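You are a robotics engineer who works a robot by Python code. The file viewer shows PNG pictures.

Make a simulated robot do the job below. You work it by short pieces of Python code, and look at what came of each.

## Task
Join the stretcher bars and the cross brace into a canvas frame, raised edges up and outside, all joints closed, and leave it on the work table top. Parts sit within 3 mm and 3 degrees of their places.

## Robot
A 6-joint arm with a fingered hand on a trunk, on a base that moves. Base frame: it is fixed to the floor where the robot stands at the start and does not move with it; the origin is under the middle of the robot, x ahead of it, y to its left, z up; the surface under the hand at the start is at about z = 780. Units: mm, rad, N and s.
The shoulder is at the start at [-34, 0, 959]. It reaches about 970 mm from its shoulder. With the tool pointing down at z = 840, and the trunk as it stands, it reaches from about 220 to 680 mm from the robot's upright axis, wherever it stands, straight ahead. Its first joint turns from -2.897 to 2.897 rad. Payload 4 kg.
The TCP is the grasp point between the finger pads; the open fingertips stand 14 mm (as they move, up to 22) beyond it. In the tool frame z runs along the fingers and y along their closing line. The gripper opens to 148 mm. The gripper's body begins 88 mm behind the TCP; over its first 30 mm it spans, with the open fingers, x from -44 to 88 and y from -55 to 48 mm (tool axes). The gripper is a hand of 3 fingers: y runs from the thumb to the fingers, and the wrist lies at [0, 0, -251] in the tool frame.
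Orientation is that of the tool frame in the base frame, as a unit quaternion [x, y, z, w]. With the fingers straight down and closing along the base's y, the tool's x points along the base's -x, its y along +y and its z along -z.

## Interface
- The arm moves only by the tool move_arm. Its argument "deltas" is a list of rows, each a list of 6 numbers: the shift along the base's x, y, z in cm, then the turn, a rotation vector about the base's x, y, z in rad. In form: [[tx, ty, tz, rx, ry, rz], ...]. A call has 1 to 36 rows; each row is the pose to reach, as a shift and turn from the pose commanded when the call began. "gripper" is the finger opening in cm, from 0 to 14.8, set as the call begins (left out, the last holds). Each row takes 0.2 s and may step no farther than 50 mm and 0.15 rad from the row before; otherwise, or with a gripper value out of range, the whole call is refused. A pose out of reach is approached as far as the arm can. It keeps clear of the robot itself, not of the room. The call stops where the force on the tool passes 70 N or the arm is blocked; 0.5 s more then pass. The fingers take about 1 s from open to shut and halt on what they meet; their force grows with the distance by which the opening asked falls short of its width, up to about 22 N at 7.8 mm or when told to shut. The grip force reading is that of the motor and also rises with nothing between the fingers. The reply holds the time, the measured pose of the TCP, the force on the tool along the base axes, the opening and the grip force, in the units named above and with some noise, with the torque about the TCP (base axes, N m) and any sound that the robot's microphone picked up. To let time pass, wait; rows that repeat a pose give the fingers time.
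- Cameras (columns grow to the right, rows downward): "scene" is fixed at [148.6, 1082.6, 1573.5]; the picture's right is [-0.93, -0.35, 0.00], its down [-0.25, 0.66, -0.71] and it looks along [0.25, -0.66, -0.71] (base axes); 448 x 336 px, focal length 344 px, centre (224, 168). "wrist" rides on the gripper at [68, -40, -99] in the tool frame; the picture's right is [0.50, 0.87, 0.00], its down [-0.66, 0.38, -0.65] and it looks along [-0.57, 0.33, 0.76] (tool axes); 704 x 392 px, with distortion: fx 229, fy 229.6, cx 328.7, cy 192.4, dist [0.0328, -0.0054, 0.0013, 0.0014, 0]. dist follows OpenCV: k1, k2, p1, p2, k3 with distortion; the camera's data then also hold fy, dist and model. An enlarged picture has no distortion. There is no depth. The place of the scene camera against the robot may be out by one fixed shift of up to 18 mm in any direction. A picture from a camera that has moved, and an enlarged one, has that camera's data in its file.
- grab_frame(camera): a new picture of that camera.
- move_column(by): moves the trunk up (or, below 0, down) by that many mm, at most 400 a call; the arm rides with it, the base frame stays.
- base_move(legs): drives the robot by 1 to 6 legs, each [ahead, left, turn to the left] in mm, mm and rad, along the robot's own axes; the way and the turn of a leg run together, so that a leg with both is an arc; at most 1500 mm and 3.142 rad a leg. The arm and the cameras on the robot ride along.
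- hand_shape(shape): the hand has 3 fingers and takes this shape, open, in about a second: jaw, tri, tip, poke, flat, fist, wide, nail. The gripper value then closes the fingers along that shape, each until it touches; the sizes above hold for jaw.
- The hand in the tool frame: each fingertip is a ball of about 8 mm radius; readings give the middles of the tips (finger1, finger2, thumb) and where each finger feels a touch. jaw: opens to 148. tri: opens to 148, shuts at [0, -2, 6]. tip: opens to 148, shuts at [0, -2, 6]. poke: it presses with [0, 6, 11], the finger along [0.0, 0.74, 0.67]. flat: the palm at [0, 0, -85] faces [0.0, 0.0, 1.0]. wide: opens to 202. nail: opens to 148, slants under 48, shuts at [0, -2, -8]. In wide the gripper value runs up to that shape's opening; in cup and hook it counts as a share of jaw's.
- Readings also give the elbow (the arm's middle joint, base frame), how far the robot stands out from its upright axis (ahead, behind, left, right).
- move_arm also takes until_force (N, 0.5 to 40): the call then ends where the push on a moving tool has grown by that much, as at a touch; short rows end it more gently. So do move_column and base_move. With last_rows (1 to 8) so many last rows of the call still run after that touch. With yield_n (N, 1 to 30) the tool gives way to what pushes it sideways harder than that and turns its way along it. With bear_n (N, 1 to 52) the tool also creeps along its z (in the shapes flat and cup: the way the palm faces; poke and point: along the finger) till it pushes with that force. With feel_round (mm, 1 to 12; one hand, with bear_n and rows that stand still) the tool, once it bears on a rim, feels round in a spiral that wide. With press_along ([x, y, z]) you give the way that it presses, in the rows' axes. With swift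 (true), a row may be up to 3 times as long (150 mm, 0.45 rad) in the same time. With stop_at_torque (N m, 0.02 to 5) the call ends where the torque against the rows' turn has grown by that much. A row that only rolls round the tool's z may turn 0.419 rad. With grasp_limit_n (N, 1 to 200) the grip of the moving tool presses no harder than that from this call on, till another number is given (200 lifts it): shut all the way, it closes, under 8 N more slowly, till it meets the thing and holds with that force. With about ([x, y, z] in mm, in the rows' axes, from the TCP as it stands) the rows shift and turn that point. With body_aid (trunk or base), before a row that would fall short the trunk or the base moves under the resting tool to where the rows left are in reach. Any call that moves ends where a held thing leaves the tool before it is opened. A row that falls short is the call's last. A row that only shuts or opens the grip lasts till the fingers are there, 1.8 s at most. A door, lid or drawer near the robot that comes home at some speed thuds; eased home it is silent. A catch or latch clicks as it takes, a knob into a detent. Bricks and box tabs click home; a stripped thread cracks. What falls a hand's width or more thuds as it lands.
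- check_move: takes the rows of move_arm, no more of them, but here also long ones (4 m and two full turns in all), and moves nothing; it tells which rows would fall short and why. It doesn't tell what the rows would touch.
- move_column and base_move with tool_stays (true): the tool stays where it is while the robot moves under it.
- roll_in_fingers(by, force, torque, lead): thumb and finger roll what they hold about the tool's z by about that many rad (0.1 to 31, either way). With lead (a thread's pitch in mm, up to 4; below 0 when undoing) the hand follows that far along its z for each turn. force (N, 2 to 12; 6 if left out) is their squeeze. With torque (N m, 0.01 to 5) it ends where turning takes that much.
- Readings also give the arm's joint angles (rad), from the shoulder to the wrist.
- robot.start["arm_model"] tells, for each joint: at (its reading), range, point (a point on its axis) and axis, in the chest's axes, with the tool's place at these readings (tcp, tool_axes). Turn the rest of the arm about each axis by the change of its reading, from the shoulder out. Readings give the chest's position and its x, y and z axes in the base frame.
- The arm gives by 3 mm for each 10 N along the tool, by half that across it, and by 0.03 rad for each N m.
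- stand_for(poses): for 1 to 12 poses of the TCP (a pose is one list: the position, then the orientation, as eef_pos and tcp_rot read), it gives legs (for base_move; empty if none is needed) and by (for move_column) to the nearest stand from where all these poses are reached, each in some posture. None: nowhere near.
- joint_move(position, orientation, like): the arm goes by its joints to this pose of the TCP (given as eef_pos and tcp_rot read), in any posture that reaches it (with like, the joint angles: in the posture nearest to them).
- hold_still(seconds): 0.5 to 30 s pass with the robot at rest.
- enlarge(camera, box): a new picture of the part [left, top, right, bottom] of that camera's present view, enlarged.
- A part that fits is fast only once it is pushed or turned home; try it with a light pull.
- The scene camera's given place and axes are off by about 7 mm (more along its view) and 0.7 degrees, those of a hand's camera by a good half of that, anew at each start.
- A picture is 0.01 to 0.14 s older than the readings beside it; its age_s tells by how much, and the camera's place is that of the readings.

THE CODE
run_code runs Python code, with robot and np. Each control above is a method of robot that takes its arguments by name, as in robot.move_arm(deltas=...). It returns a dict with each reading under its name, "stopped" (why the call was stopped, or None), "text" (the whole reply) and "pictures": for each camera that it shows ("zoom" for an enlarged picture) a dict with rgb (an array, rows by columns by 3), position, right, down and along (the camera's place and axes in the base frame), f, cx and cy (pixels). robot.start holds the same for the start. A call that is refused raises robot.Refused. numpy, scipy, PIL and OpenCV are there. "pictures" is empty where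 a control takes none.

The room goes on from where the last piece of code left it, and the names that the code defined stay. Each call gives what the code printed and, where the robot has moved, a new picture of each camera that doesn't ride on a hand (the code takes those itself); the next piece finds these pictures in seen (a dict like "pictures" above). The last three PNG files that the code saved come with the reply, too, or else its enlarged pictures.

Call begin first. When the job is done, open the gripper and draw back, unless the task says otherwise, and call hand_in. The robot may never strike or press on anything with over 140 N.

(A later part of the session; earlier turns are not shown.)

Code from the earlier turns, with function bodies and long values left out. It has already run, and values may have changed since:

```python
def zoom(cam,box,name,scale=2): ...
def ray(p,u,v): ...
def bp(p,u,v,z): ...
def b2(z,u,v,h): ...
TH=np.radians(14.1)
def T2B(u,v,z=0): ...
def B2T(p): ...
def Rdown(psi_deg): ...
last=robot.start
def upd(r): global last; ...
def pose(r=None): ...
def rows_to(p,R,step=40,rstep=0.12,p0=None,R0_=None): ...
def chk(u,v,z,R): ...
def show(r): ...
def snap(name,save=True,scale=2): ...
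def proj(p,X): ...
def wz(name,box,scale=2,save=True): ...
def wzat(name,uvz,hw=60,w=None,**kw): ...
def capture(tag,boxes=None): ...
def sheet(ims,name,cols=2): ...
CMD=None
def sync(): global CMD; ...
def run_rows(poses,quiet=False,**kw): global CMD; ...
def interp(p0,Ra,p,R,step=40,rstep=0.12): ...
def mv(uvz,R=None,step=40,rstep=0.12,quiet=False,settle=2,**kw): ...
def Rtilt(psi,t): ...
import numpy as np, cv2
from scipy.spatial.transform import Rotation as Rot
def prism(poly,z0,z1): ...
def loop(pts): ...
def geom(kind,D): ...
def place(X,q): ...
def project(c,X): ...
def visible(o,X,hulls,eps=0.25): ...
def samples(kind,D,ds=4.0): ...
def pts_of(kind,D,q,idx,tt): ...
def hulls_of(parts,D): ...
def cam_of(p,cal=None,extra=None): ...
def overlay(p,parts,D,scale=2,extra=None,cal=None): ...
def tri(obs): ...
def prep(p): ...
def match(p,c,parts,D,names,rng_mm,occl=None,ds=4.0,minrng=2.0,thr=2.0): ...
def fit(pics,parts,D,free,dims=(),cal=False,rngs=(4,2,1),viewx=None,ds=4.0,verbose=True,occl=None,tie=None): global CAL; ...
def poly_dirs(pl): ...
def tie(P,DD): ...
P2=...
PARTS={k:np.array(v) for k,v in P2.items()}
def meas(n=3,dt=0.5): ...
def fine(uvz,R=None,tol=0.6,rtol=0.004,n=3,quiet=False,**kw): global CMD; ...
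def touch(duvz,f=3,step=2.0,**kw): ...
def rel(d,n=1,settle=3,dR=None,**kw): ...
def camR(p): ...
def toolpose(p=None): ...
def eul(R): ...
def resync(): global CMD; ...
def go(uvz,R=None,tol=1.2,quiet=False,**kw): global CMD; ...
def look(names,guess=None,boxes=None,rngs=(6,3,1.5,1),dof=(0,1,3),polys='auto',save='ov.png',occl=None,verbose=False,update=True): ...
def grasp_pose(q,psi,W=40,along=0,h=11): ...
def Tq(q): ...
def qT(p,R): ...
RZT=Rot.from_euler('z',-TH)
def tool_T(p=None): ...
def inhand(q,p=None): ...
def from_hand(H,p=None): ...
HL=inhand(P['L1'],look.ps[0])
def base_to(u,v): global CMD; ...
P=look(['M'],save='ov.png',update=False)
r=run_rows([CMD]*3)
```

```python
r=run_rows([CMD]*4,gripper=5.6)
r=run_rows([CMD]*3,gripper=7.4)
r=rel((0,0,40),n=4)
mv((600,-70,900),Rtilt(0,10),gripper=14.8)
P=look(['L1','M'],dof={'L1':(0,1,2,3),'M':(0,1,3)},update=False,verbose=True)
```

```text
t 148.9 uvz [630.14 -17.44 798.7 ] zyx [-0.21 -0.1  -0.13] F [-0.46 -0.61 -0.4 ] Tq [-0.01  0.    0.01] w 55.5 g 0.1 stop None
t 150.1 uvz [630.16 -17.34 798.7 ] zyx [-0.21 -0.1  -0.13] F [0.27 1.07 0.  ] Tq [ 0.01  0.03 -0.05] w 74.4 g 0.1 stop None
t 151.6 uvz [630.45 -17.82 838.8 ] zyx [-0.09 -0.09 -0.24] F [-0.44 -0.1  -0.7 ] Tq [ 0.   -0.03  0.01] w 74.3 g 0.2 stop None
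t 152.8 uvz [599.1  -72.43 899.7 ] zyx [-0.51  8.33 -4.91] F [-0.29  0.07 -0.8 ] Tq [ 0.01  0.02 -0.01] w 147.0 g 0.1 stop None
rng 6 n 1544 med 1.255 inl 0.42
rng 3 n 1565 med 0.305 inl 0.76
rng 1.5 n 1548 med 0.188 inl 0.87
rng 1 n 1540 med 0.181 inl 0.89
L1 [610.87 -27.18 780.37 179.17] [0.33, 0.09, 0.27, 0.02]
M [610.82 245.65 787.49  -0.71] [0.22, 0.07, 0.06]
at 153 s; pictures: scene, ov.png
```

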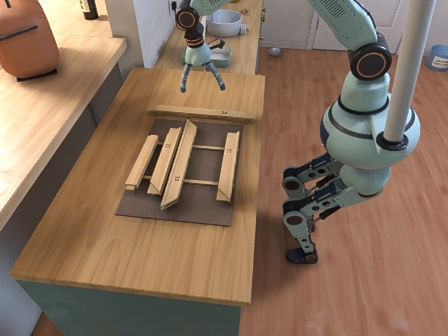

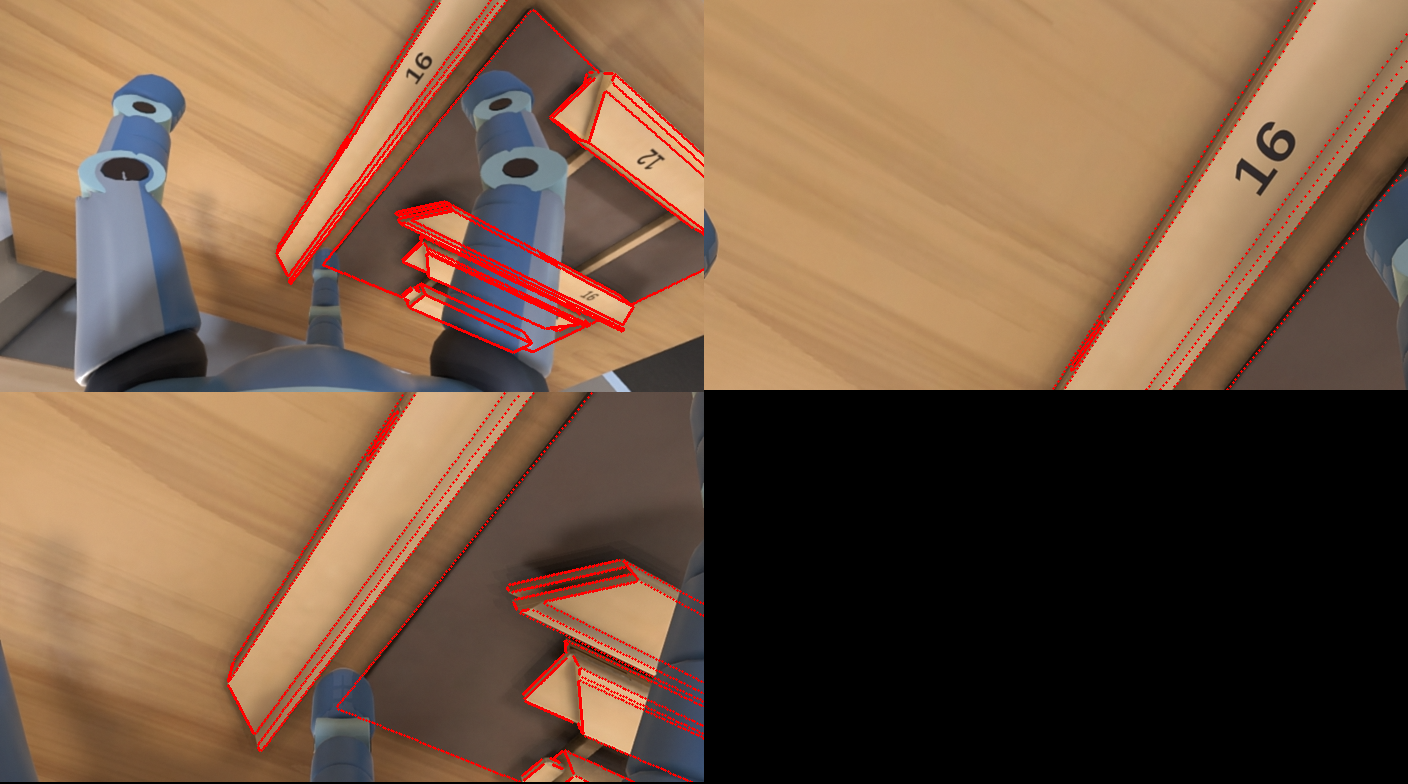

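```python
mv((570,20,930),Rtilt(30,12))
P=look(['L1','M','S1','L2','S2','B'],update=False,verbose=True,rngs=(4,2,1,1))
print(P2)
```

```text
t 154.8 uvz [569.01  18.75 933.4 ] zyx [29.31 10.28 -5.94] F [-0.7  -0.34  0.6 ] Tq [-0.02  0.04  0.  ] w 147.4 g 0.0 stop None
rng 4 n 4338 med 0.321 inl 0.83
rng 2 n 4348 med 0.26 inl 0.91
rng 1 n 4350 med 0.238 inl 0.93
rng 1 n 4344 med 0.235 inl 0.93
L1 [613.23 -26.83 781.5  179.07] [1.67, 0.04, 0.02]
M [607.86 246.48 787.49   0.04] [0.14, 0.04, 0.03]
S1 [472.21 246.42 796.25 -89.88] [0.1, 0.05, 0.05]
L2 [623.17 249.24 796.25  90.21] [0.05, 0.09, 0.03]
S2 [676.38 247.22 796.25 -90.01] [0.09, 0.09, 0.04]
B [746.45 266.05 796.25  87.95] [0.19, 0.11, 0.12]
{'L1': array([525.93, 265.39, 796.25,  90.32]), 'L2': array([623.93, 248.68, 796.25,  90.3 ]), 'S1': array([472.82, 246.06, 796.25, -89.88]), 'S2': array([677.19, 247.12, 796.25, -89.9 ]), 'B': array([747.47, 266.23, 796.25,  88.05]), 'M': array([609.65, 246.94, 787.49,   0.08])}
at 155 s; pictures: scene, ov.png
```

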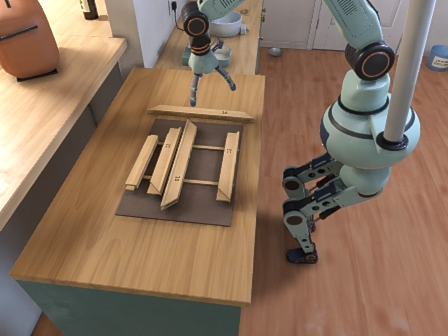

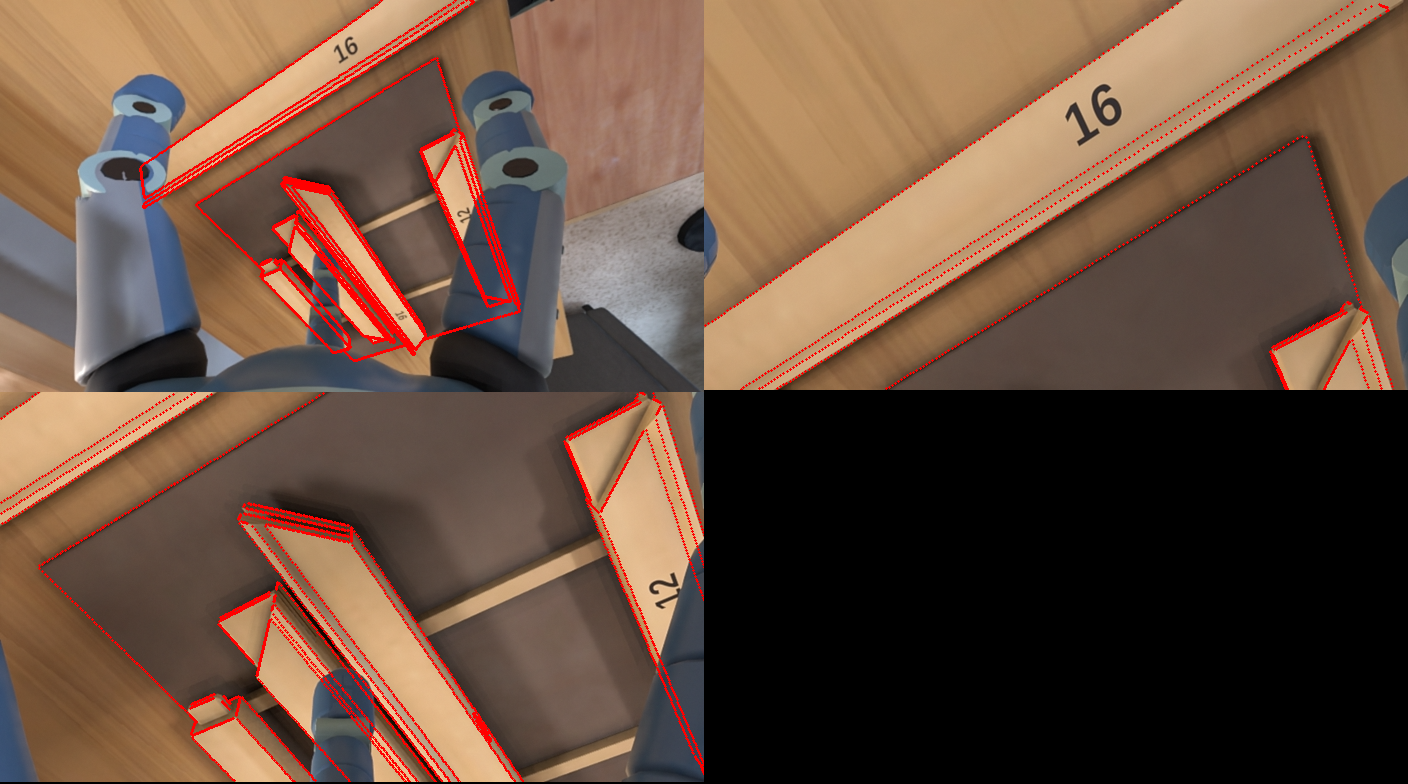

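```python
PARTS['L1']=np.array([611,-27,781.5,179.1])
mv((610,-105,850),Rdown(0))
go((610,-105,815),Rdown(0))
r=mv((610,-105,799),step=3,until_force=3)
r=touch((0,46,0),f=5,step=2); print(r['fingertips'],r.get('touch'))
r=run_rows([CMD]*3); print(r.get('mean force'),r.get('touch'))
w=snap('a3')
```

```text
t 157.0 uvz [ 608.38 -105.28  852.1 ] zyx [ 0.15 -0.03  0.23] F [-0.1 -0.8 -0.4] Tq [ 0.01 -0.04 -0.01] w 147.4 g 0.0 stop None
at [ 609.01 -105.06  813.97] [ 0.09 -0.04  0.22] w 147.4 g 0.2 F [-0.02  0.32  0.3 ]
t 161.1 uvz [ 608.38 -106.11  799.5 ] zyx [ 0.15 -0.14  0.21] F [-0.17  0.15  0.3 ] Tq [-0.05  0.02  0.01] w 147.4 g 0.1 stop None
t 166.2 uvz [610.25 -62.14 798.1 ] zyx [ 0.15 -0.14  0.21] F [ 0.02 -4.44 -0.2 ] Tq [ 0.01 -0.01 -0.03] w 147.1 g 0.1 stop None
[[71.1, 39.1, 5.7], [-71.0, 39.0, 6.1], [0.6, -82.6, 5.8]] [[73.9, 47.0, 4.2], [-74.5, 47.0, 4.2], None]
t 167.2 uvz [610.1  -61.89 797.7 ] zyx [ 0.04 -0.01  0.11] F [-0.  -3.3 -0.3] Tq [-0.07 -0.08  0.02] w 147.9 g 0.1 stop None
[0.54, -3.99, 0.23] [[74.3, 48.9, 5.5], [-73.8, 48.5, 11.3], None]
at 167 s; pictures: scene, a3.png
```

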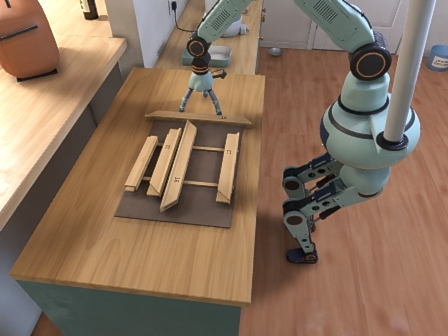

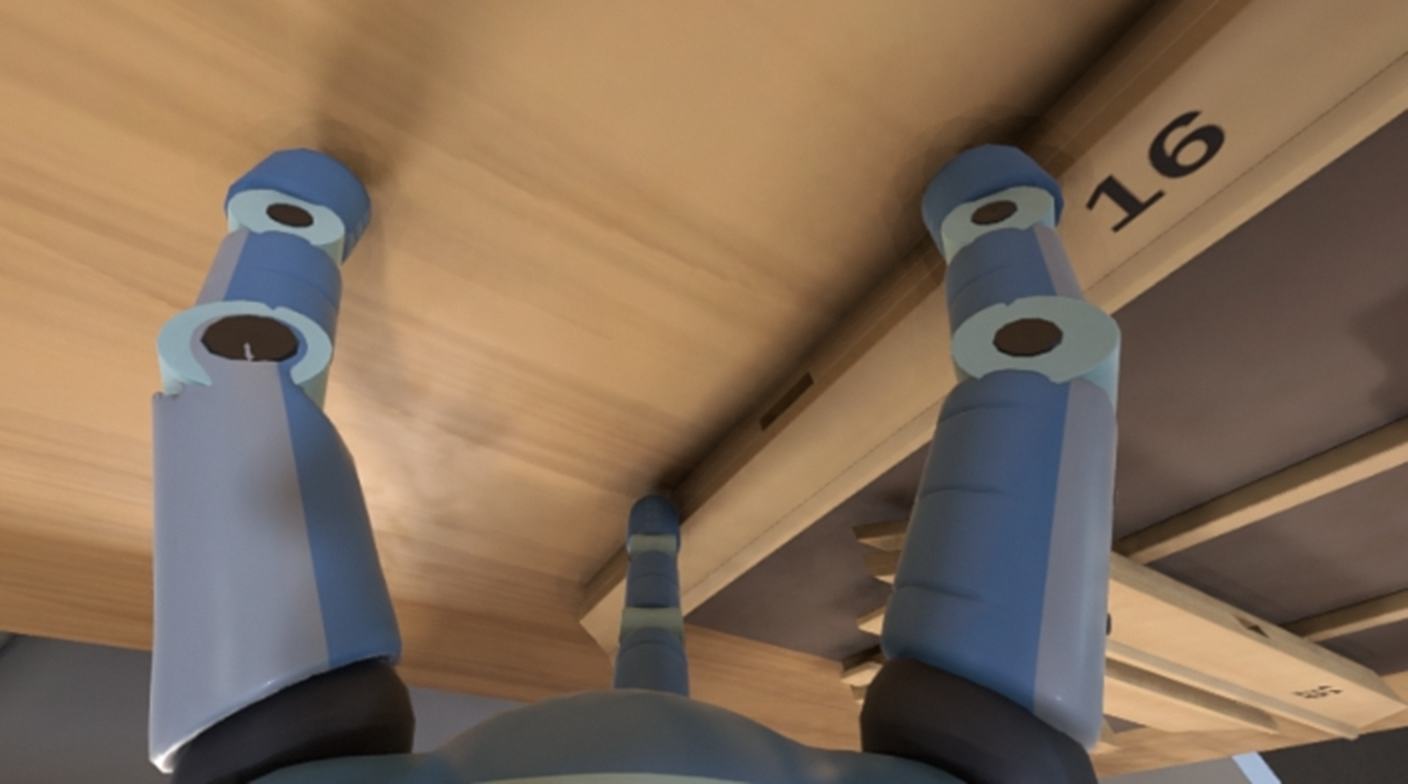

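```python
rel((0,-10,0),n=2,quiet=True); rel((0,0,60),n=3,quiet=True)
mv((570,20,930),Rtilt(30,12))
G={k:PARTS[k]+[0,4,0,0] for k in ('M','S1','L2','S2','B')}; G['L1']=[611,6,781.5,180]
P=look(['L1','M','S1','L2','S2','B'],G,verbose=True,rngs=(4,2,1,1))
```

```text
t 171.2 uvz [567.41  18.53 929.1 ] zyx [29.52 10.57 -6.31] F [-0.22  0.36  0.  ] Tq [ 0.03 -0.02  0.  ] w 148.0 g 0.0 stop None
rng 4 n 4275 med 0.39 inl 0.78
rng 2 n 4275 med 0.286 inl 0.87
rng 1 n 4267 med 0.252 inl 0.86
rng 1 n 4260 med 0.248 inl 0.87
L1 [608.31   7.75 781.5  179.85] [0.09, 0.03, 0.02]
M [610.42 252.86 787.49  -0.59] [0.5, 0.63, 0.16]
S1 [473.51 251.98 796.25 -90.07] [0.12, 0.05, 0.06]
L2 [624.32 254.52 796.25  90.04] [0.05, 0.1, 0.03]
S2 [677.49 252.34 796.25 -90.19] [0.1, 0.08, 0.05]
B [747.61 270.87 796.25  87.79] [0.23, 0.11, 0.14]
at 172 s; pictures: scene, ov.png
```

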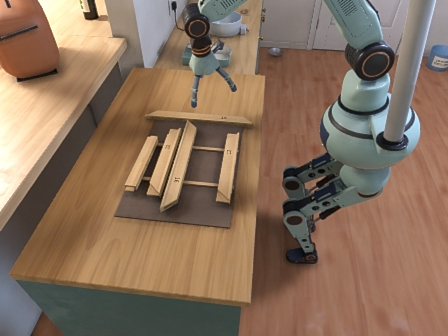

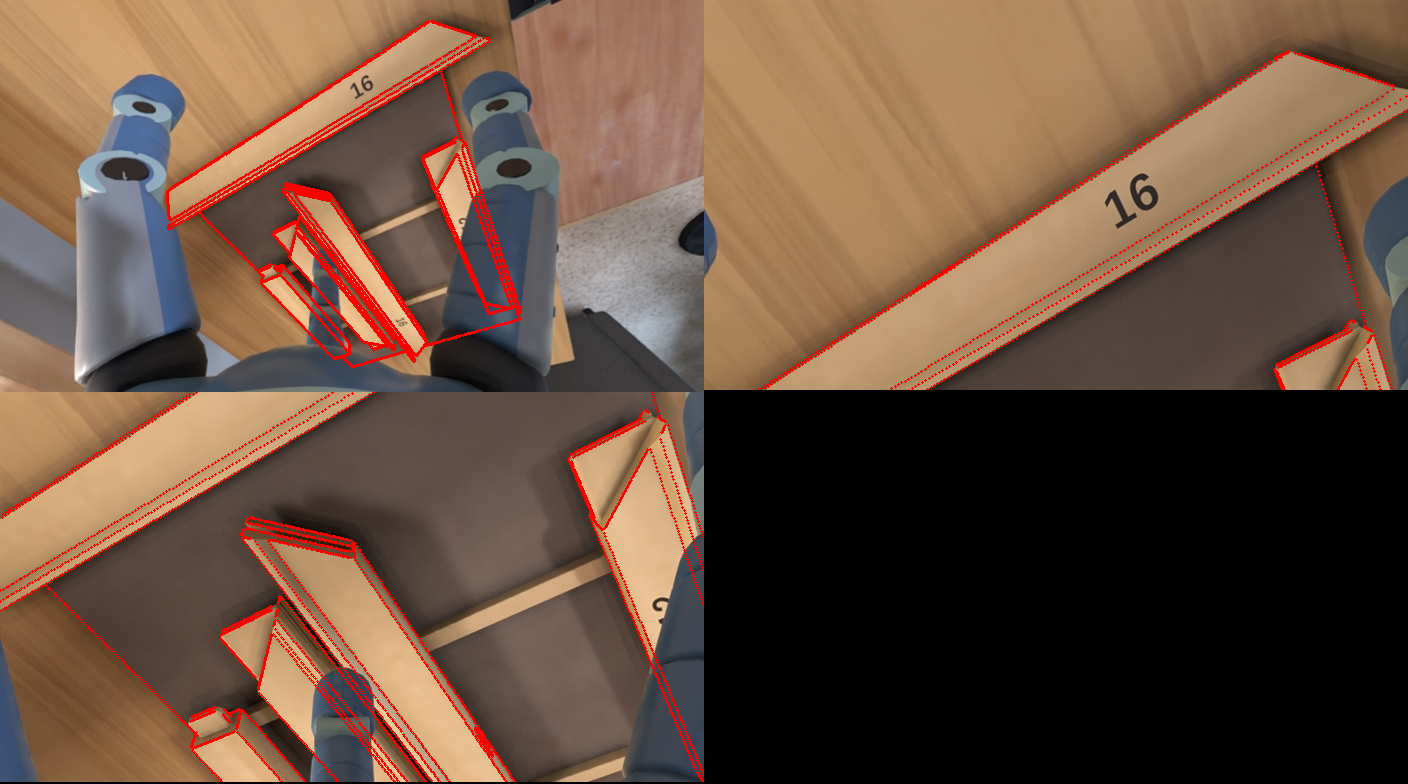

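```python
PARTS['M']=np.array([609.6,252.3,787.49,-0.12])
mv((570,20,930),Rdown(-20),quiet=True)
base_to(115,130)
mv((730,330,900),Rdown(-92))
P=look(['B','S2'],rngs=(4,2,1,1))
```

```text
t 175.9 uvz [583.44 172.25 928.6 ] zyx [-19.95  -0.11   0.12] F [ 0.39 -0.1  -0.4 ] Tq [0.01 0.01 0.  ] w 148.0 g 0.2 stop None
base [116.51 127.66] -0.005238239781747977
t 179.3 uvz [729.77 328.72 899.4 ] zyx [-92.08  -0.09   0.07] F [0.44 0.1  0.3 ] Tq [ 0.    0.   -0.01] w 148.0 g 0.1 stop None
B [746.85 271.87 796.25  87.93] [0.03, 0.04, 0.03]
S2 [676.28 252.27 796.25 -89.97] [0.02, 0.12, 0.01]
at 180 s; pictures: scene, ov.png
```

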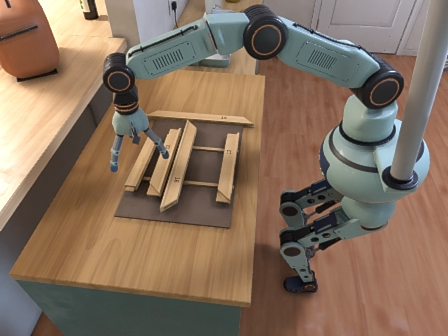

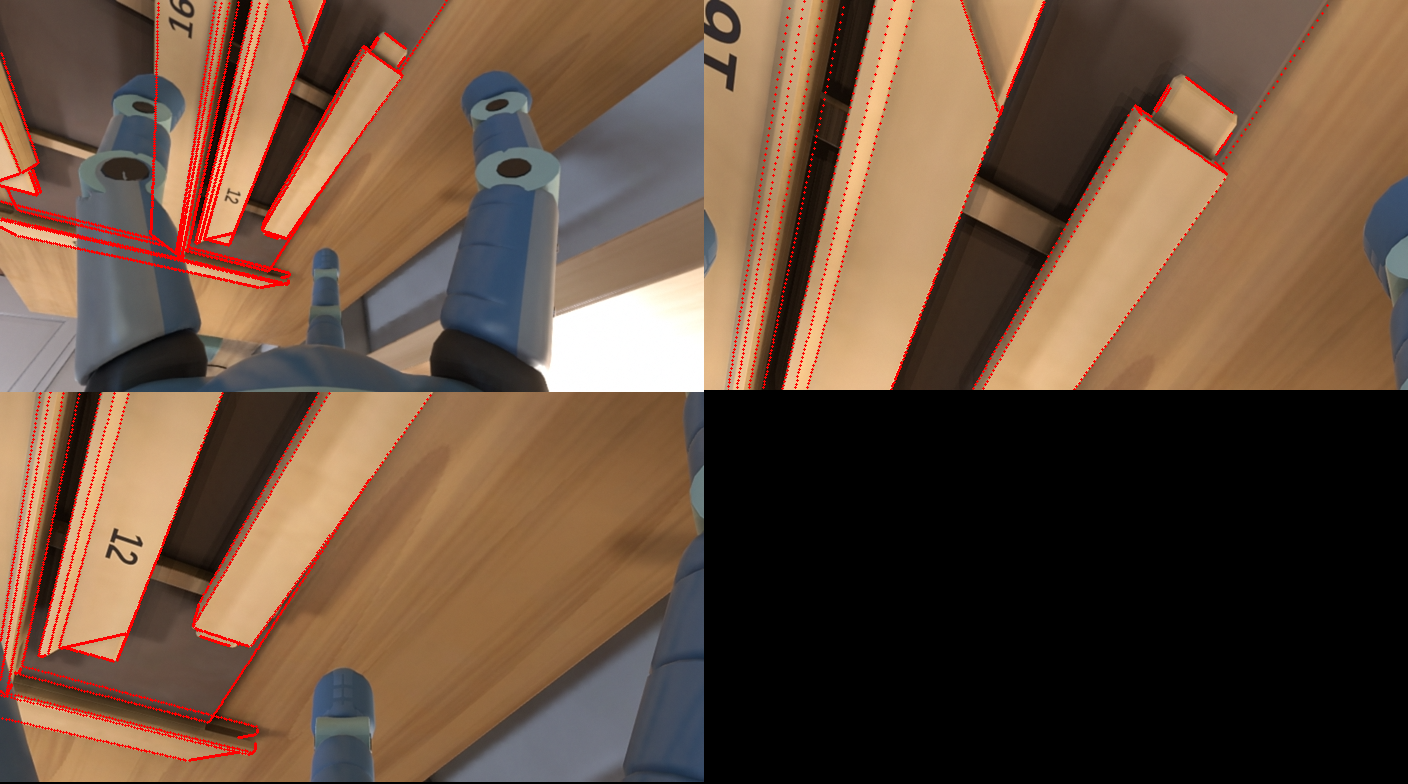

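```python
PARTS['B']=np.array([747.2,271.4,796.25,87.9])
g,R=grasp_pose(PARTS['B'],-92.1,W=34,h=11); print(g)
mv((g[0],g[1],860),R,gripper=6.6)
go((g[0],g[1],835),R)
r=mv(g,R,step=4,until_force=4)
if not r['stopped']:
    go(g,R,tol=1.5)
    r=run_rows([CMD]*5,gripper=0,grasp_limit_n=6); print(r['fingertips'],r.get('touch'),r.get('mean force'))
    r=run_rows([CMD]*3); print(r['fingertips'],r.get('touch'),r.get('mean force'))
w=snap('a3')
```

```text
[755.53 271.09 813.25]
t 181.1 uvz [756.84 267.38 863.7 ] zyx [-92.08   0.07   0.09] F [ 0.68 -0.17  0.6 ] Tq [-0.02  0.    0.  ] w 88.0 g 0.1 stop None
at [756.54 271.07 834.34] [-92.05   0.01   0.09] w 66.6 g 0.1 F [0.27 0.24 0.  ]
t 185.5 uvz [755.68 273.86 810.6 ] zyx [-92.08   0.07   0.09] F [ 0.51 -0.02  0.4 ] Tq [ 0.03  0.   -0.04] w 66.6 g 0.0 stop None
at [755.88 271.74 813.01] [-92.03   0.04   0.08] w 66.6 g 0.1 F [-0.63  0.36 -0.5 ]
t 190.1 uvz [756.02 271.09 813.4 ] zyx [-92.08   0.07   0.09] F [ 0.82 -0.   -0.2 ] Tq [-0.02 -0.    0.  ] w 44.3 g 6.0 stop None
[[19.4, 14.2, 5.1], [-22.0, 14.1, 4.1], [-0.1, -31.6, 5.8]] [[18.4, 7.5, 3.6], [-22.5, 7.7, 4.9], [-0.5, -26.7, 5.3]] [-0.02, 0.0, 0.1]
t 191.0 uvz [756.12 271.07 813.7 ] zyx [-92.08   0.07   0.09] F [0.8  0.31 0.8 ] Tq [ 0.02 -0.04 -0.01] w 42.6 g 5.8 stop None
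[[20.0, 12.9, 4.7], [-21.9, 13.0, 4.8], [-0.1, -31.6, 5.8]] [[20.3, 7.4, 4.6], [-21.9, 6.4, 5.0], [0.1, -26.9, 6.6]] [0.16, 0.0, -0.07]
at 191 s; pictures: scene, a3.png
```

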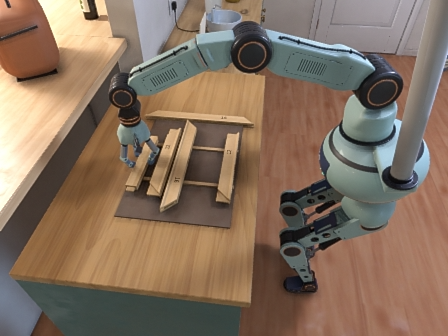

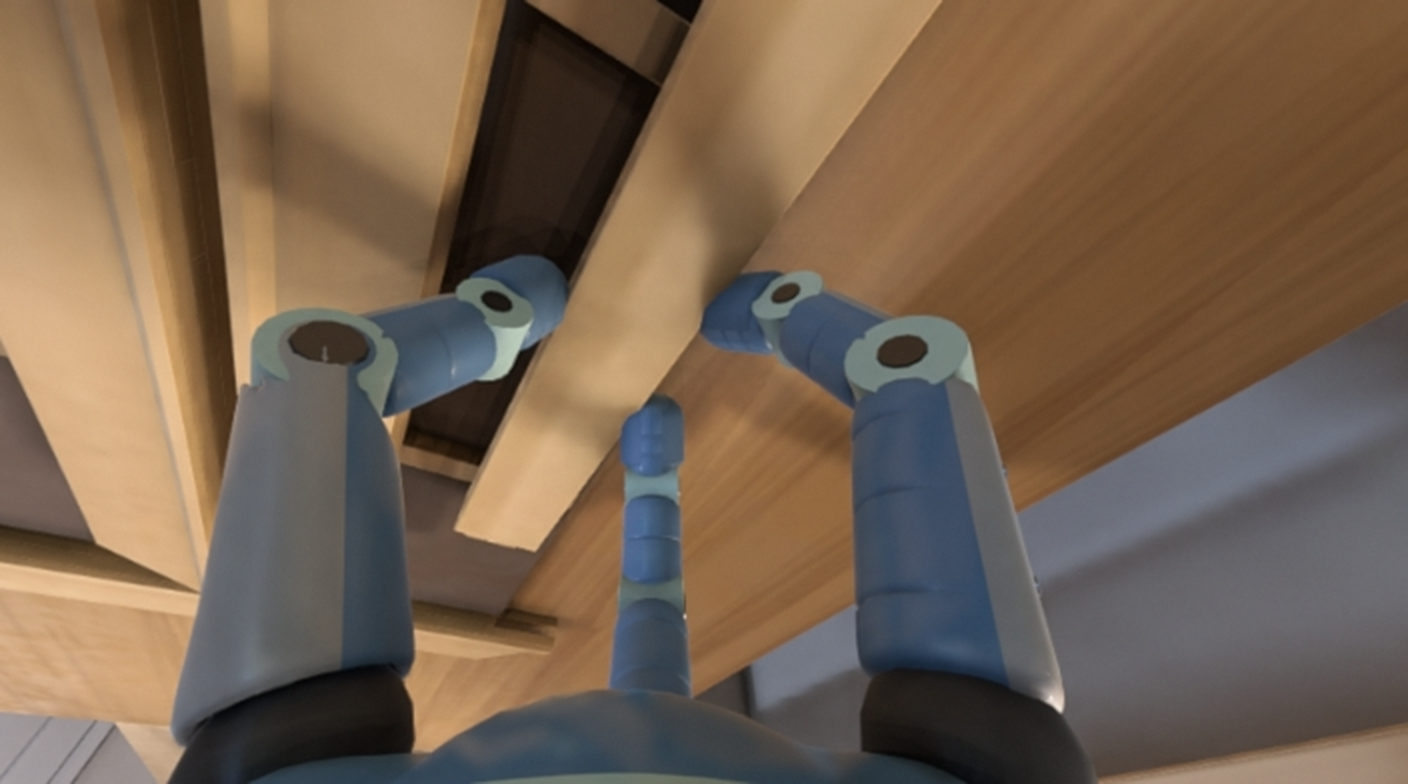

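```python
PB=look(['B'],dof=(0,1,3),rngs=(3,2,1),save=None,update=False); HB=inhand(PB['B'],look.ps[0]); print(HB[0],HB[1].as_euler('ZYX',degrees=True))
r=rel((0,0,20),n=4); r=rel((0,0,55),n=3); print(r.get('mean force'))
mv((620,-60,888),Rdown(-150),step=25,rstep=0.08)
mv((600,-170,888),Rdown(-210),step=25,rstep=0.08)
print(chk(600,-170,888,Rdown(-270))['text'],chk(600,-120,798,Rdown(-270))['text'])
```

```text
B [745.2  274.38 796.25  88.29] [0.03, 0.14, 0.03]
[  1.56 -10.74  16.53] [  -0.32   -0.05 -179.91]
t 193.0 uvz [753.54 269.86 832.  ] zyx [-92.08   0.07   0.09] F [ 0.27  0.24 -1.8 ] Tq [-0.   -0.02  0.  ] w 43.4 g 6.3 stop None
t 194.3 uvz [755.1  271.12 886.4 ] zyx [-92.17  -0.06  -0.25] F [0.19 0.78 0.6 ] Tq [ 0.02 -0.05  0.  ] w 43.4 g 5.7 stop None
[-0.02, -0.13, -0.38]
t 197.9 uvz [620.17 -59.58 886.2 ] zyx [-150.2    -0.13   -0.3 ] F [ 0.24 -0.27 -0.9 ] Tq [-0.   -0.01 -0.02] w 43.4 g 6.5 stop None
t 201.2 uvz [ 600.35 -171.32  887.  ] zyx [150.03  -0.16  -0.32] F [ 0.17 -0.15 -0.2 ] Tq [ 0.01  0.01 -0.05] w 43.4 g 6.4 stop None
every row is in reach
fingertips at the last pose, as now bent (base frame): [[615.0, -41.0, 883.0], [604.0, 0.0, 883.0], [654.0, -11.0, 882.0]] every row is in reach
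fingertips at the last pose, as now bent (base frame): [[603.0, 7.0, 793.0], [592.0, 49.0, 793.0], [642.0, 38.0, 792.0]]
at 201 s; pictures: scene, 315_zoom.png, 316_zoom.png
```

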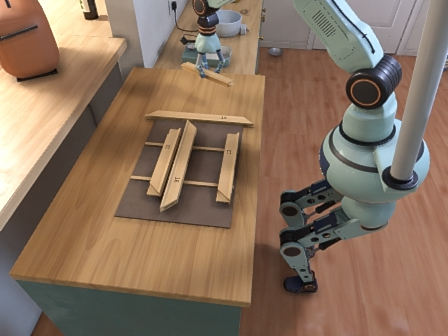

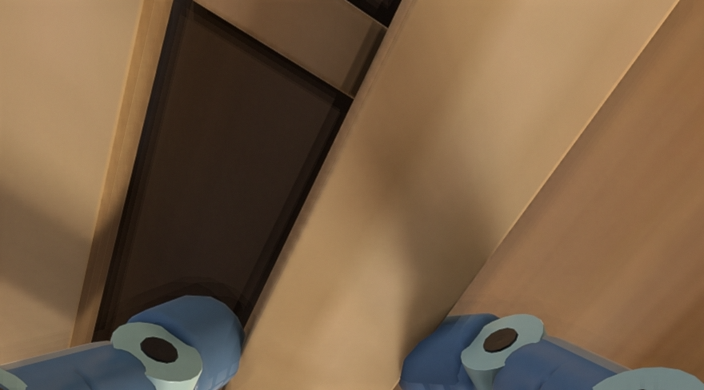

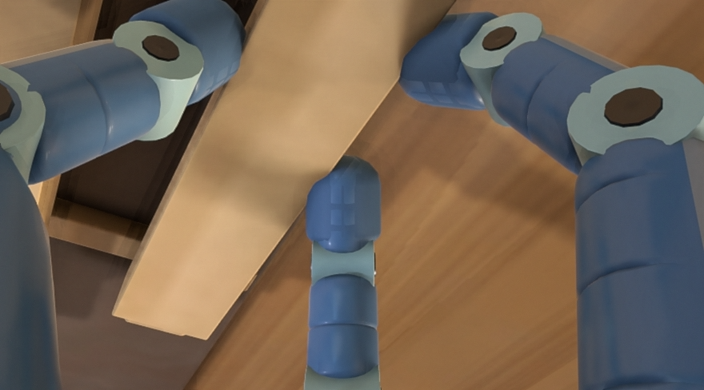

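```python
mv((598,-168,860),Rdown(-270),step=25,rstep=0.08)
go((598,-168,810),step=15)
r=touch((0,0,-16),f=1.5,step=1.0)
r=run_rows([CMD]*3); print(r.get('mean force'),r.get('touch'),r['fingertips'])
G={'B':from_hand(HB)[:4]}; G['B'][2]=781.5; print(G)
w=snap('a3',save=False)
def boxat(uvz,hw,w=None):
    w=w or robot.grab_frame(camera='wrist')['pictures']['wrist']
    c=proj(w,T2B(*uvz))[0]; hh=hw*392/704; c=np.clip(c,[hw,hh],[704-hw,392-hh])
    return [round(c[0]-hw),round(c[1]-hh),round(c[0]+hw),round(c[1]+hh)]
P=look(['B','L1'],G,boxes=[[180,0,480,167],[180,150,480,317],boxat((608,-25,792),60)],rngs=(4,2,1,0.7))
```

```text
t 204.5 uvz [ 596.3  -168.96  857.5 ] zyx [89.96 -0.3  -0.2 ] F [ 0.9  -0.53  0.2 ] Tq [ 0.    0.02 -0.03] w 43.6 g 6.0 stop None
at [ 596.57 -168.77  809.36] [89.65  0.21 -0.12] w 43.6 g 6.1 F [ 0.53 -0.75 -0.7 ]
t 210.8 uvz [ 597.81 -168.31  799.6 ] zyx [89.71  0.2  -0.3 ] F [ 0.1  -0.44 -0.1 ] Tq [ 0.05 -0.05 -0.01] w 43.7 g 5.7 stop stopped in row 13: the force on the tool changed by as much as was asked; the commanded pose now lies on the row's line, as far along as the tool got
t 211.5 uvz [ 597.81 -168.31  799.6 ] zyx [89.71  0.2  -0.3 ] F [0.34 0.95 0.6 ] Tq [-0.02  0.   -0.01] w 43.7 g 6.2 stop None
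[0.06, 0.03, 0.09] [[20.3, 6.8, 5.0], [-22.3, 7.0, 5.0], [-0.3, -26.9, 6.0]] [[19.8, 11.5, 4.8], [-22.2, 12.5, 5.1], [0.9, -32.5, 6.4]]
{'B': array([ 608.9 , -170.08,  781.5 ,  -90.01])}
B [ 608.83 -165.02  781.5   -90.24] [0.03, 0.07, 0.02]
L1 [608.53  10.68 781.5  180.27] [0.08, 0.06, 0.05]
at 212 s; pictures: scene, ov.png
```

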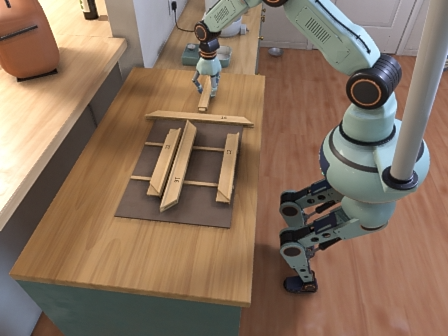

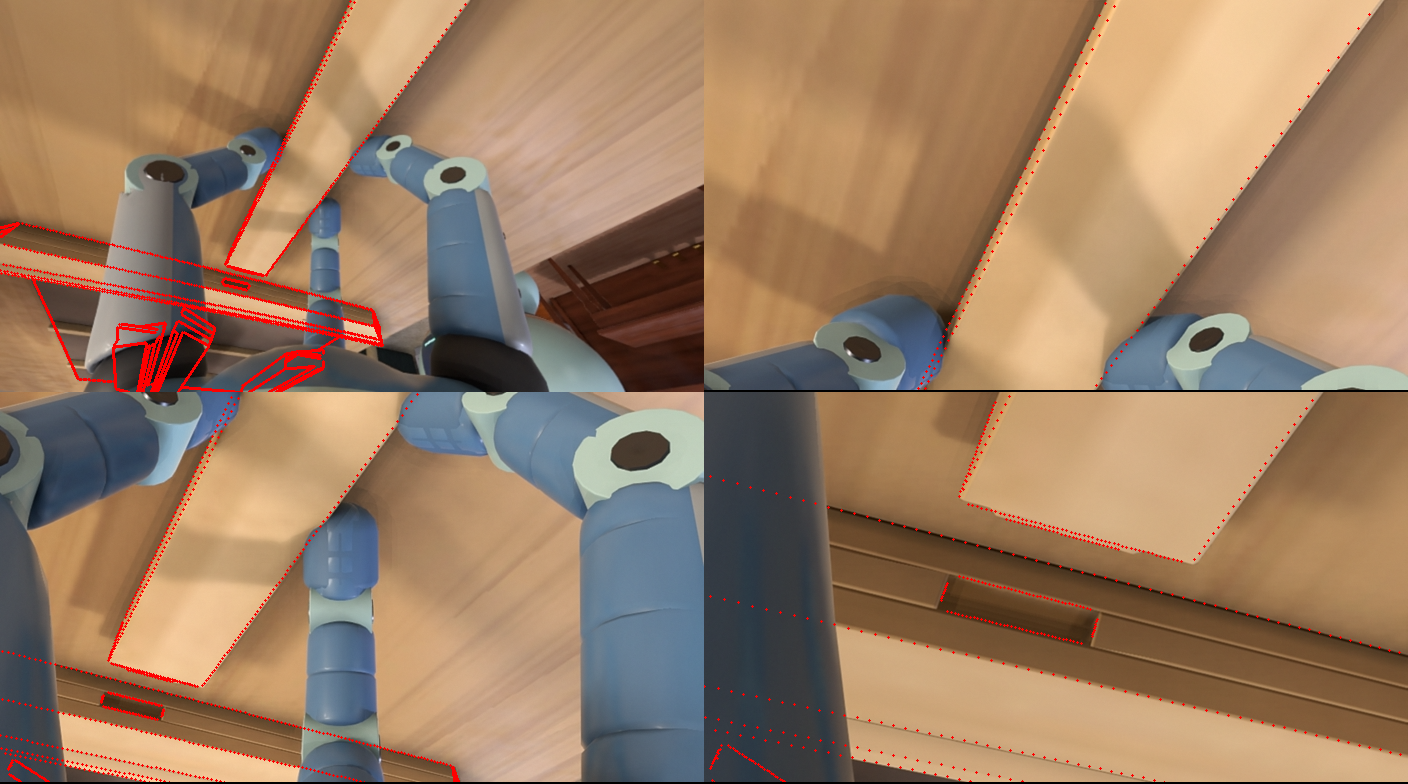

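```python
def mf(r): return B2T(np.array(r.get('mean force',r['ft_force'])))
def step(d,n=1,**kw):
    r=rel(d,n=n,quiet=True,**kw); print('cmd',B2T(CMD[0]),'meas',B2T(np.array(r['eef_pos'])),'F',mf(r),'Tq',B2T(np.array(r['wrist_torque'])),r['stopped'] or '',{k:v for k,v in r.items() if 'sound' in k or 'hear' in k}); return r
step((-0.7,0,-1))
step((0,13,0),n=4); step((0,13,0),n=4)
P=look(['B','L1'],{'B':PARTS['B']+[-0.7,26,0,0]},boxes=[[180,0,480,167],[180,150,480,317],boxat((608,-20,792),60)],rngs=(3,2,1,0.7))
```

```text
cmd [ 597.11 -168.31  798.6 ] meas [ 596.52 -167.67  798.7 ] F [0.66 0.27 1.3 ] Tq [-0.   -0.04 -0.02]  {}
cmd [ 597.11 -155.31  798.6 ] meas [ 596.03 -154.87  799.3 ] F [ 0.35 -1.02  2.99] Tq [-0.01 -0.06 -0.01]  {}
cmd [ 597.11 -142.31  798.6 ] meas [ 595.56 -143.61  797.7 ] F [ 0.04 -1.05  3.27] Tq [ 0.02 -0.05 -0.05]  {}
B [ 606.96 -142.54  781.5   -90.28] [0.02, 0.06, 0.02]
L1 [608.03   8.36 781.5  180.  ] [0.12, 0.04, 0.04]
at 216 s; pictures: scene, ov.png
```

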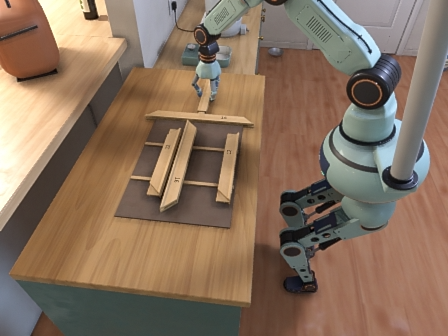

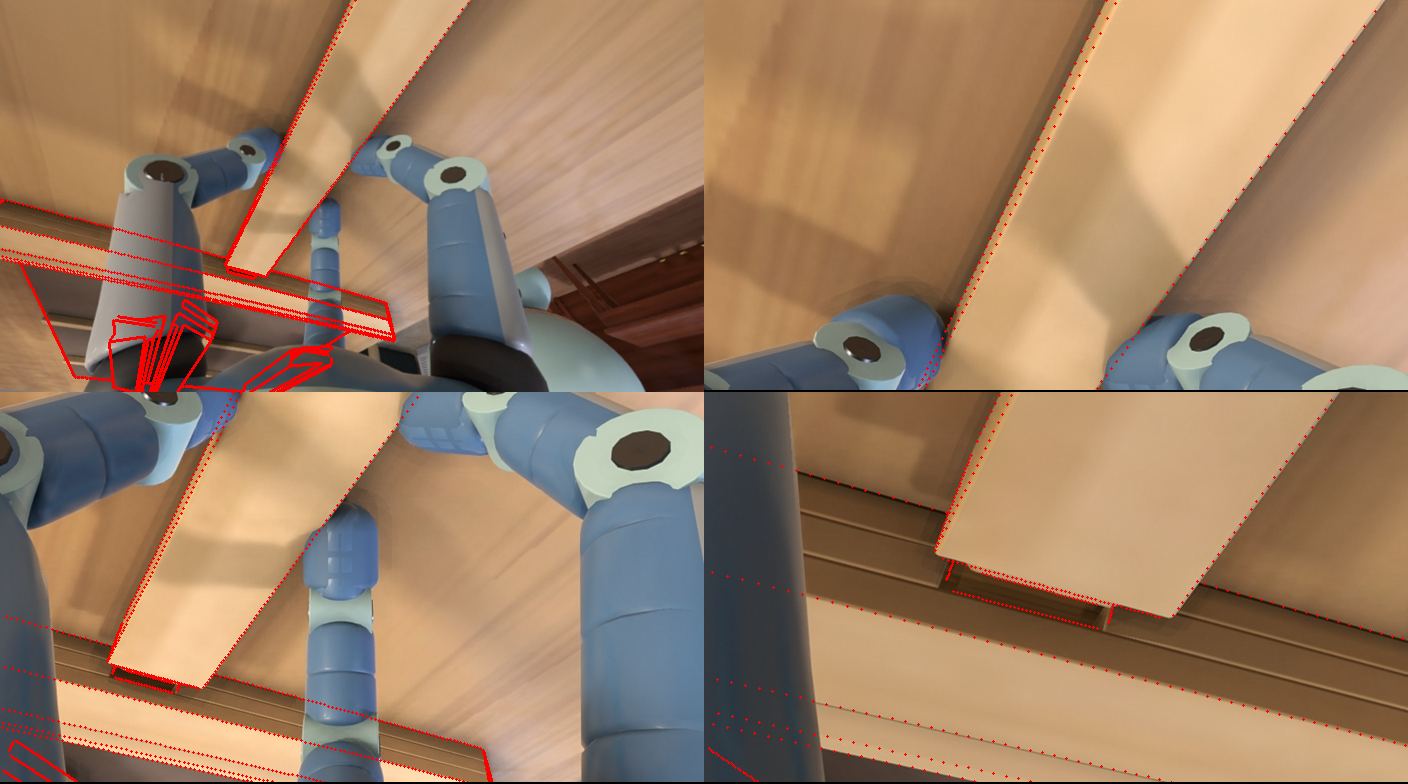

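```python
step((0.3,0,0.3))
for i in range(10):
    r=step((0,2,0))
    if abs(mf(r)[1])>4.2 : break
print(r['text'])
P=look(['B','L1'],{'B':PARTS['B']+[0,2*(i+1)-1,0,0]},boxes=[[180,0,480,167],[180,150,480,317],boxat((608,-10,792),60)],rngs=(4,2,1,0.7))
```

```text
cmd [ 597.41 -142.31  798.9 ] meas [ 596.11 -143.44  797.6 ] F [-1.55 -1.02  3.35] Tq [-0.03 -0.05 -0.02]  {}
cmd [ 597.41 -140.31  798.9 ] meas [ 595.68 -143.13  798.3 ] F [ 0.05 -0.74  2.42] Tq [-0.   -0.09 -0.03]  {}
cmd [ 597.41 -138.31  798.9 ] meas [ 596.19 -139.44  799.4 ] F [ 0.12 -0.06  0.62] Tq [-0.01  0.01  0.  ]  {}
cmd [ 597.41 -136.31  798.9 ] meas [ 597.33 -138.59  798.7 ] F [-0.8  -0.76  2.28] Tq [-0.01 -0.05 -0.01]  {}
cmd [ 597.41 -134.31  798.9 ] meas [ 596.68 -134.2   799.9 ] F [-0.52 -0.78  1.86] Tq [ 0.04 -0.08 -0.03]  {}
cmd [ 597.41 -132.31  798.9 ] meas [ 595.76 -132.12  799.4 ] F [ 0.77 -1.49  1.9 ] Tq [-0.01 -0.05 -0.04]  {}
cmd [ 597.41 -130.31  798.9 ] meas [ 595.21 -130.22  798.9 ] F [ 0.26 -0.87  0.84] Tq [ 0.02 -0.04 -0.04]  {}
cmd [ 597.41 -128.31  798.9 ] meas [ 595.69 -129.93  797.1 ] F [ 0.74 -1.23  1.92] Tq [-0.   -0.05 -0.03]  {}
cmd [ 597.41 -126.31  798.9 ] meas [ 594.19 -126.88  799.5 ] F [ 0.02 -0.61  0.95] Tq [ 0.04 -0.06 -0.02]  {}
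cmd [ 597.41 -124.31  798.9 ] meas [ 595.99 -123.82  798.4 ] F [ 0.03 -0.92  2.17] Tq [-0.03 -0.07 -0.03]  {}
cmd [ 597.41 -122.31  798.9 ] meas [ 595.7  -124.16  798.6 ] F [ 0.02 -2.72  0.99] Tq [-0.04 -0.06 -0.04]  {}
clock: 226.3
eef_pos: [608.0, 24.7, 798.6]
tcp_rot: [0.786, -0.618, 0.003, 0.0]
ft_force: [0.4, -2.8, 0.9]
mean force: [0.68, -2.63, 0.99]
wrist_torque: [-0.02, -0.07, -0.04]
width: 44.3
grip_force: 6.3
shape: jaw
fingertips: [[19.8, 11.5, 4.8], [-22.2, 12.5, 5.1], [0.9, -32.5, 6.4]]
touch: [[19.7, 5.6, 4.9], [-22.8, 7.6, 5.1], [0.0, -26.6, 5.8]]
joint angles: [0.461, 0.698, 0.0, 1.527, 0.11, 0.756, 2.618]
elbow: [350.8, 95.2, 1273.2]
joints allow a turn about the tool's z of: [0.349, -5.585]
trunk travel left (down, up): [-210.0, 107.0]
robot x, y, heading: [81.9, 152.2, 0.246]
stands out: [551.0, 307.0, 340.0, 347.0]
chest position: [17.5, 136.4, 1063.6]
chest axes: [[0.9545, 0.2413, -0.1751], [-0.2451, 0.9695, 0.0002], [0.1698, 0.0427, 0.9845]]
B [ 606.92 -123.91  781.5   -90.27] [0.02, 0.05, 0.02]
L1 [606.23   8.6  781.5  179.89] [0.15, 0.04, 0.04]
at 227 s; pictures: scene, ov.png
```

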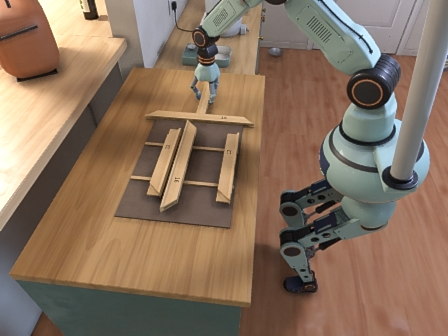

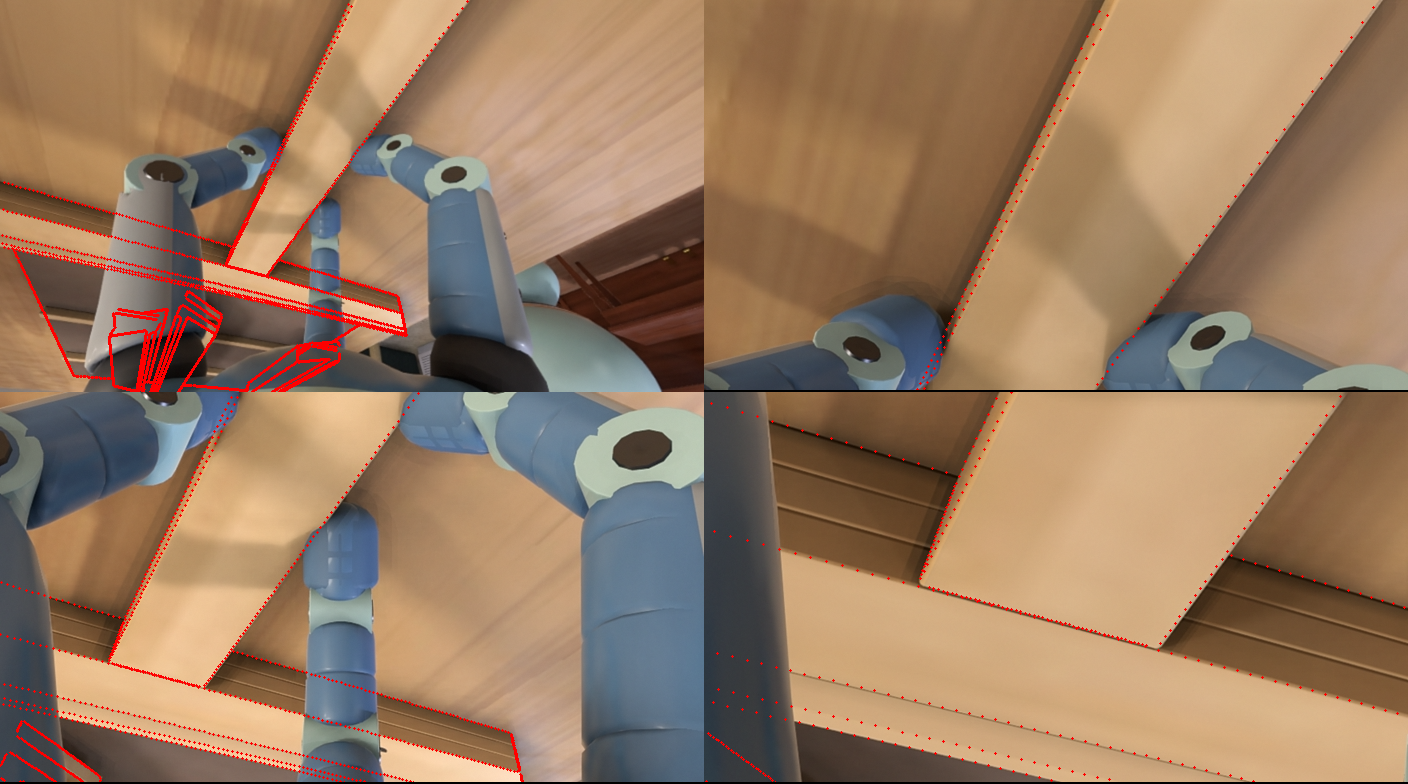

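```python
r=step((0,1,0)); r=step((0,1,0)); print([l for l in r['text'].split('\n') if 'sound' in l or 'click' in l])
bx=boxat((608,-10,795),59)
z1=wz('z1',bx,save=False)
r=step((0,-3,0),n=2); r=step((0,-3,0),n=2)
z2=wz('z2',bx,save=False)
sheet([z1['rgb'],z2['rgb']],'s1.png')
```

```text
cmd [ 597.41 -121.31  798.9 ] meas [ 597.13 -124.21  797.6 ] F [ 0.6  -4.    0.38] Tq [-0.01 -0.05 -0.07]  {}
cmd [ 597.41 -120.31  798.9 ] meas [ 597.13 -124.21  797.6 ] F [ 0.61 -3.85  0.37] Tq [ 0.   -0.02 -0.04]  {}
[]
cmd [ 597.41 -123.31  798.9 ] meas [ 596.26 -124.41  799.5 ] F [-0.25  0.15  2.56] Tq [ 0.04 -0.06 -0.02]  {}
cmd [ 597.41 -126.31  798.9 ] meas [ 597.15 -127.83  798.6 ] F [-0.06  0.31  2.1 ] Tq [ 0.02 -0.07  0.03]  {}
at 231 s; pictures: scene, s1.png
```

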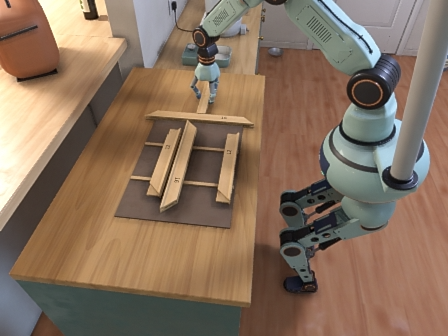

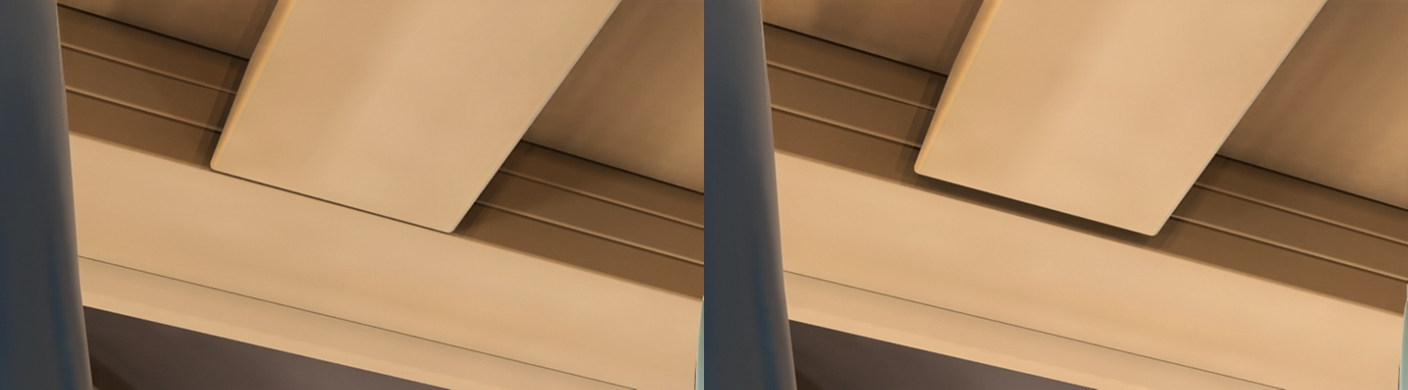

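```python
r=step((0,4.5,0),n=3)
r=run_rows([CMD]*4,gripper=5.2)
r=run_rows([CMD]*2,gripper=7)
rel((0,0,40),n=4,quiet=True)
mv((600,-120,900),Rtilt(-250,15),gripper=14.8)
P=look(['B','L1'],{'B':[607.5,-124,781.5,-90.2]},rngs=(4,2,1,0.7))
```

```text
cmd [ 597.41 -121.81  798.9 ] meas [ 596.45 -123.22  798.4 ] F [-0.56 -2.62  2.5 ] Tq [-0.02 -0.01 -0.01]  {}
t 234.6 uvz [ 596.31 -123.39  798.6 ] zyx [89.55  0.18 -0.14] F [-0.34 -0.53 -0.2 ] Tq [-0.03  0.02  0.01] w 48.6 g 0.0 stop None
t 235.6 uvz [ 596.28 -123.48  798.6 ] zyx [89.55  0.18 -0.14] F [-0.34 -0.12  0.  ] Tq [-0.    0.02 -0.01] w 69.7 g 0.0 stop None
t 238.3 uvz [ 599.27 -119.8   899.8 ] zyx [109.12  12.88  -7.64] F [-0.51  0.02  0.3 ] Tq [-0.    0.02 -0.02] w 147.9 g 0.1 stop None
B [ 608.65 -123.13  781.5   -90.08] [0.03, 0.05, 0.02]
L1 [609.13   9.48 781.5  180.17] [0.14, 0.04, 0.03]
at 239 s; pictures: scene, ov.png
```

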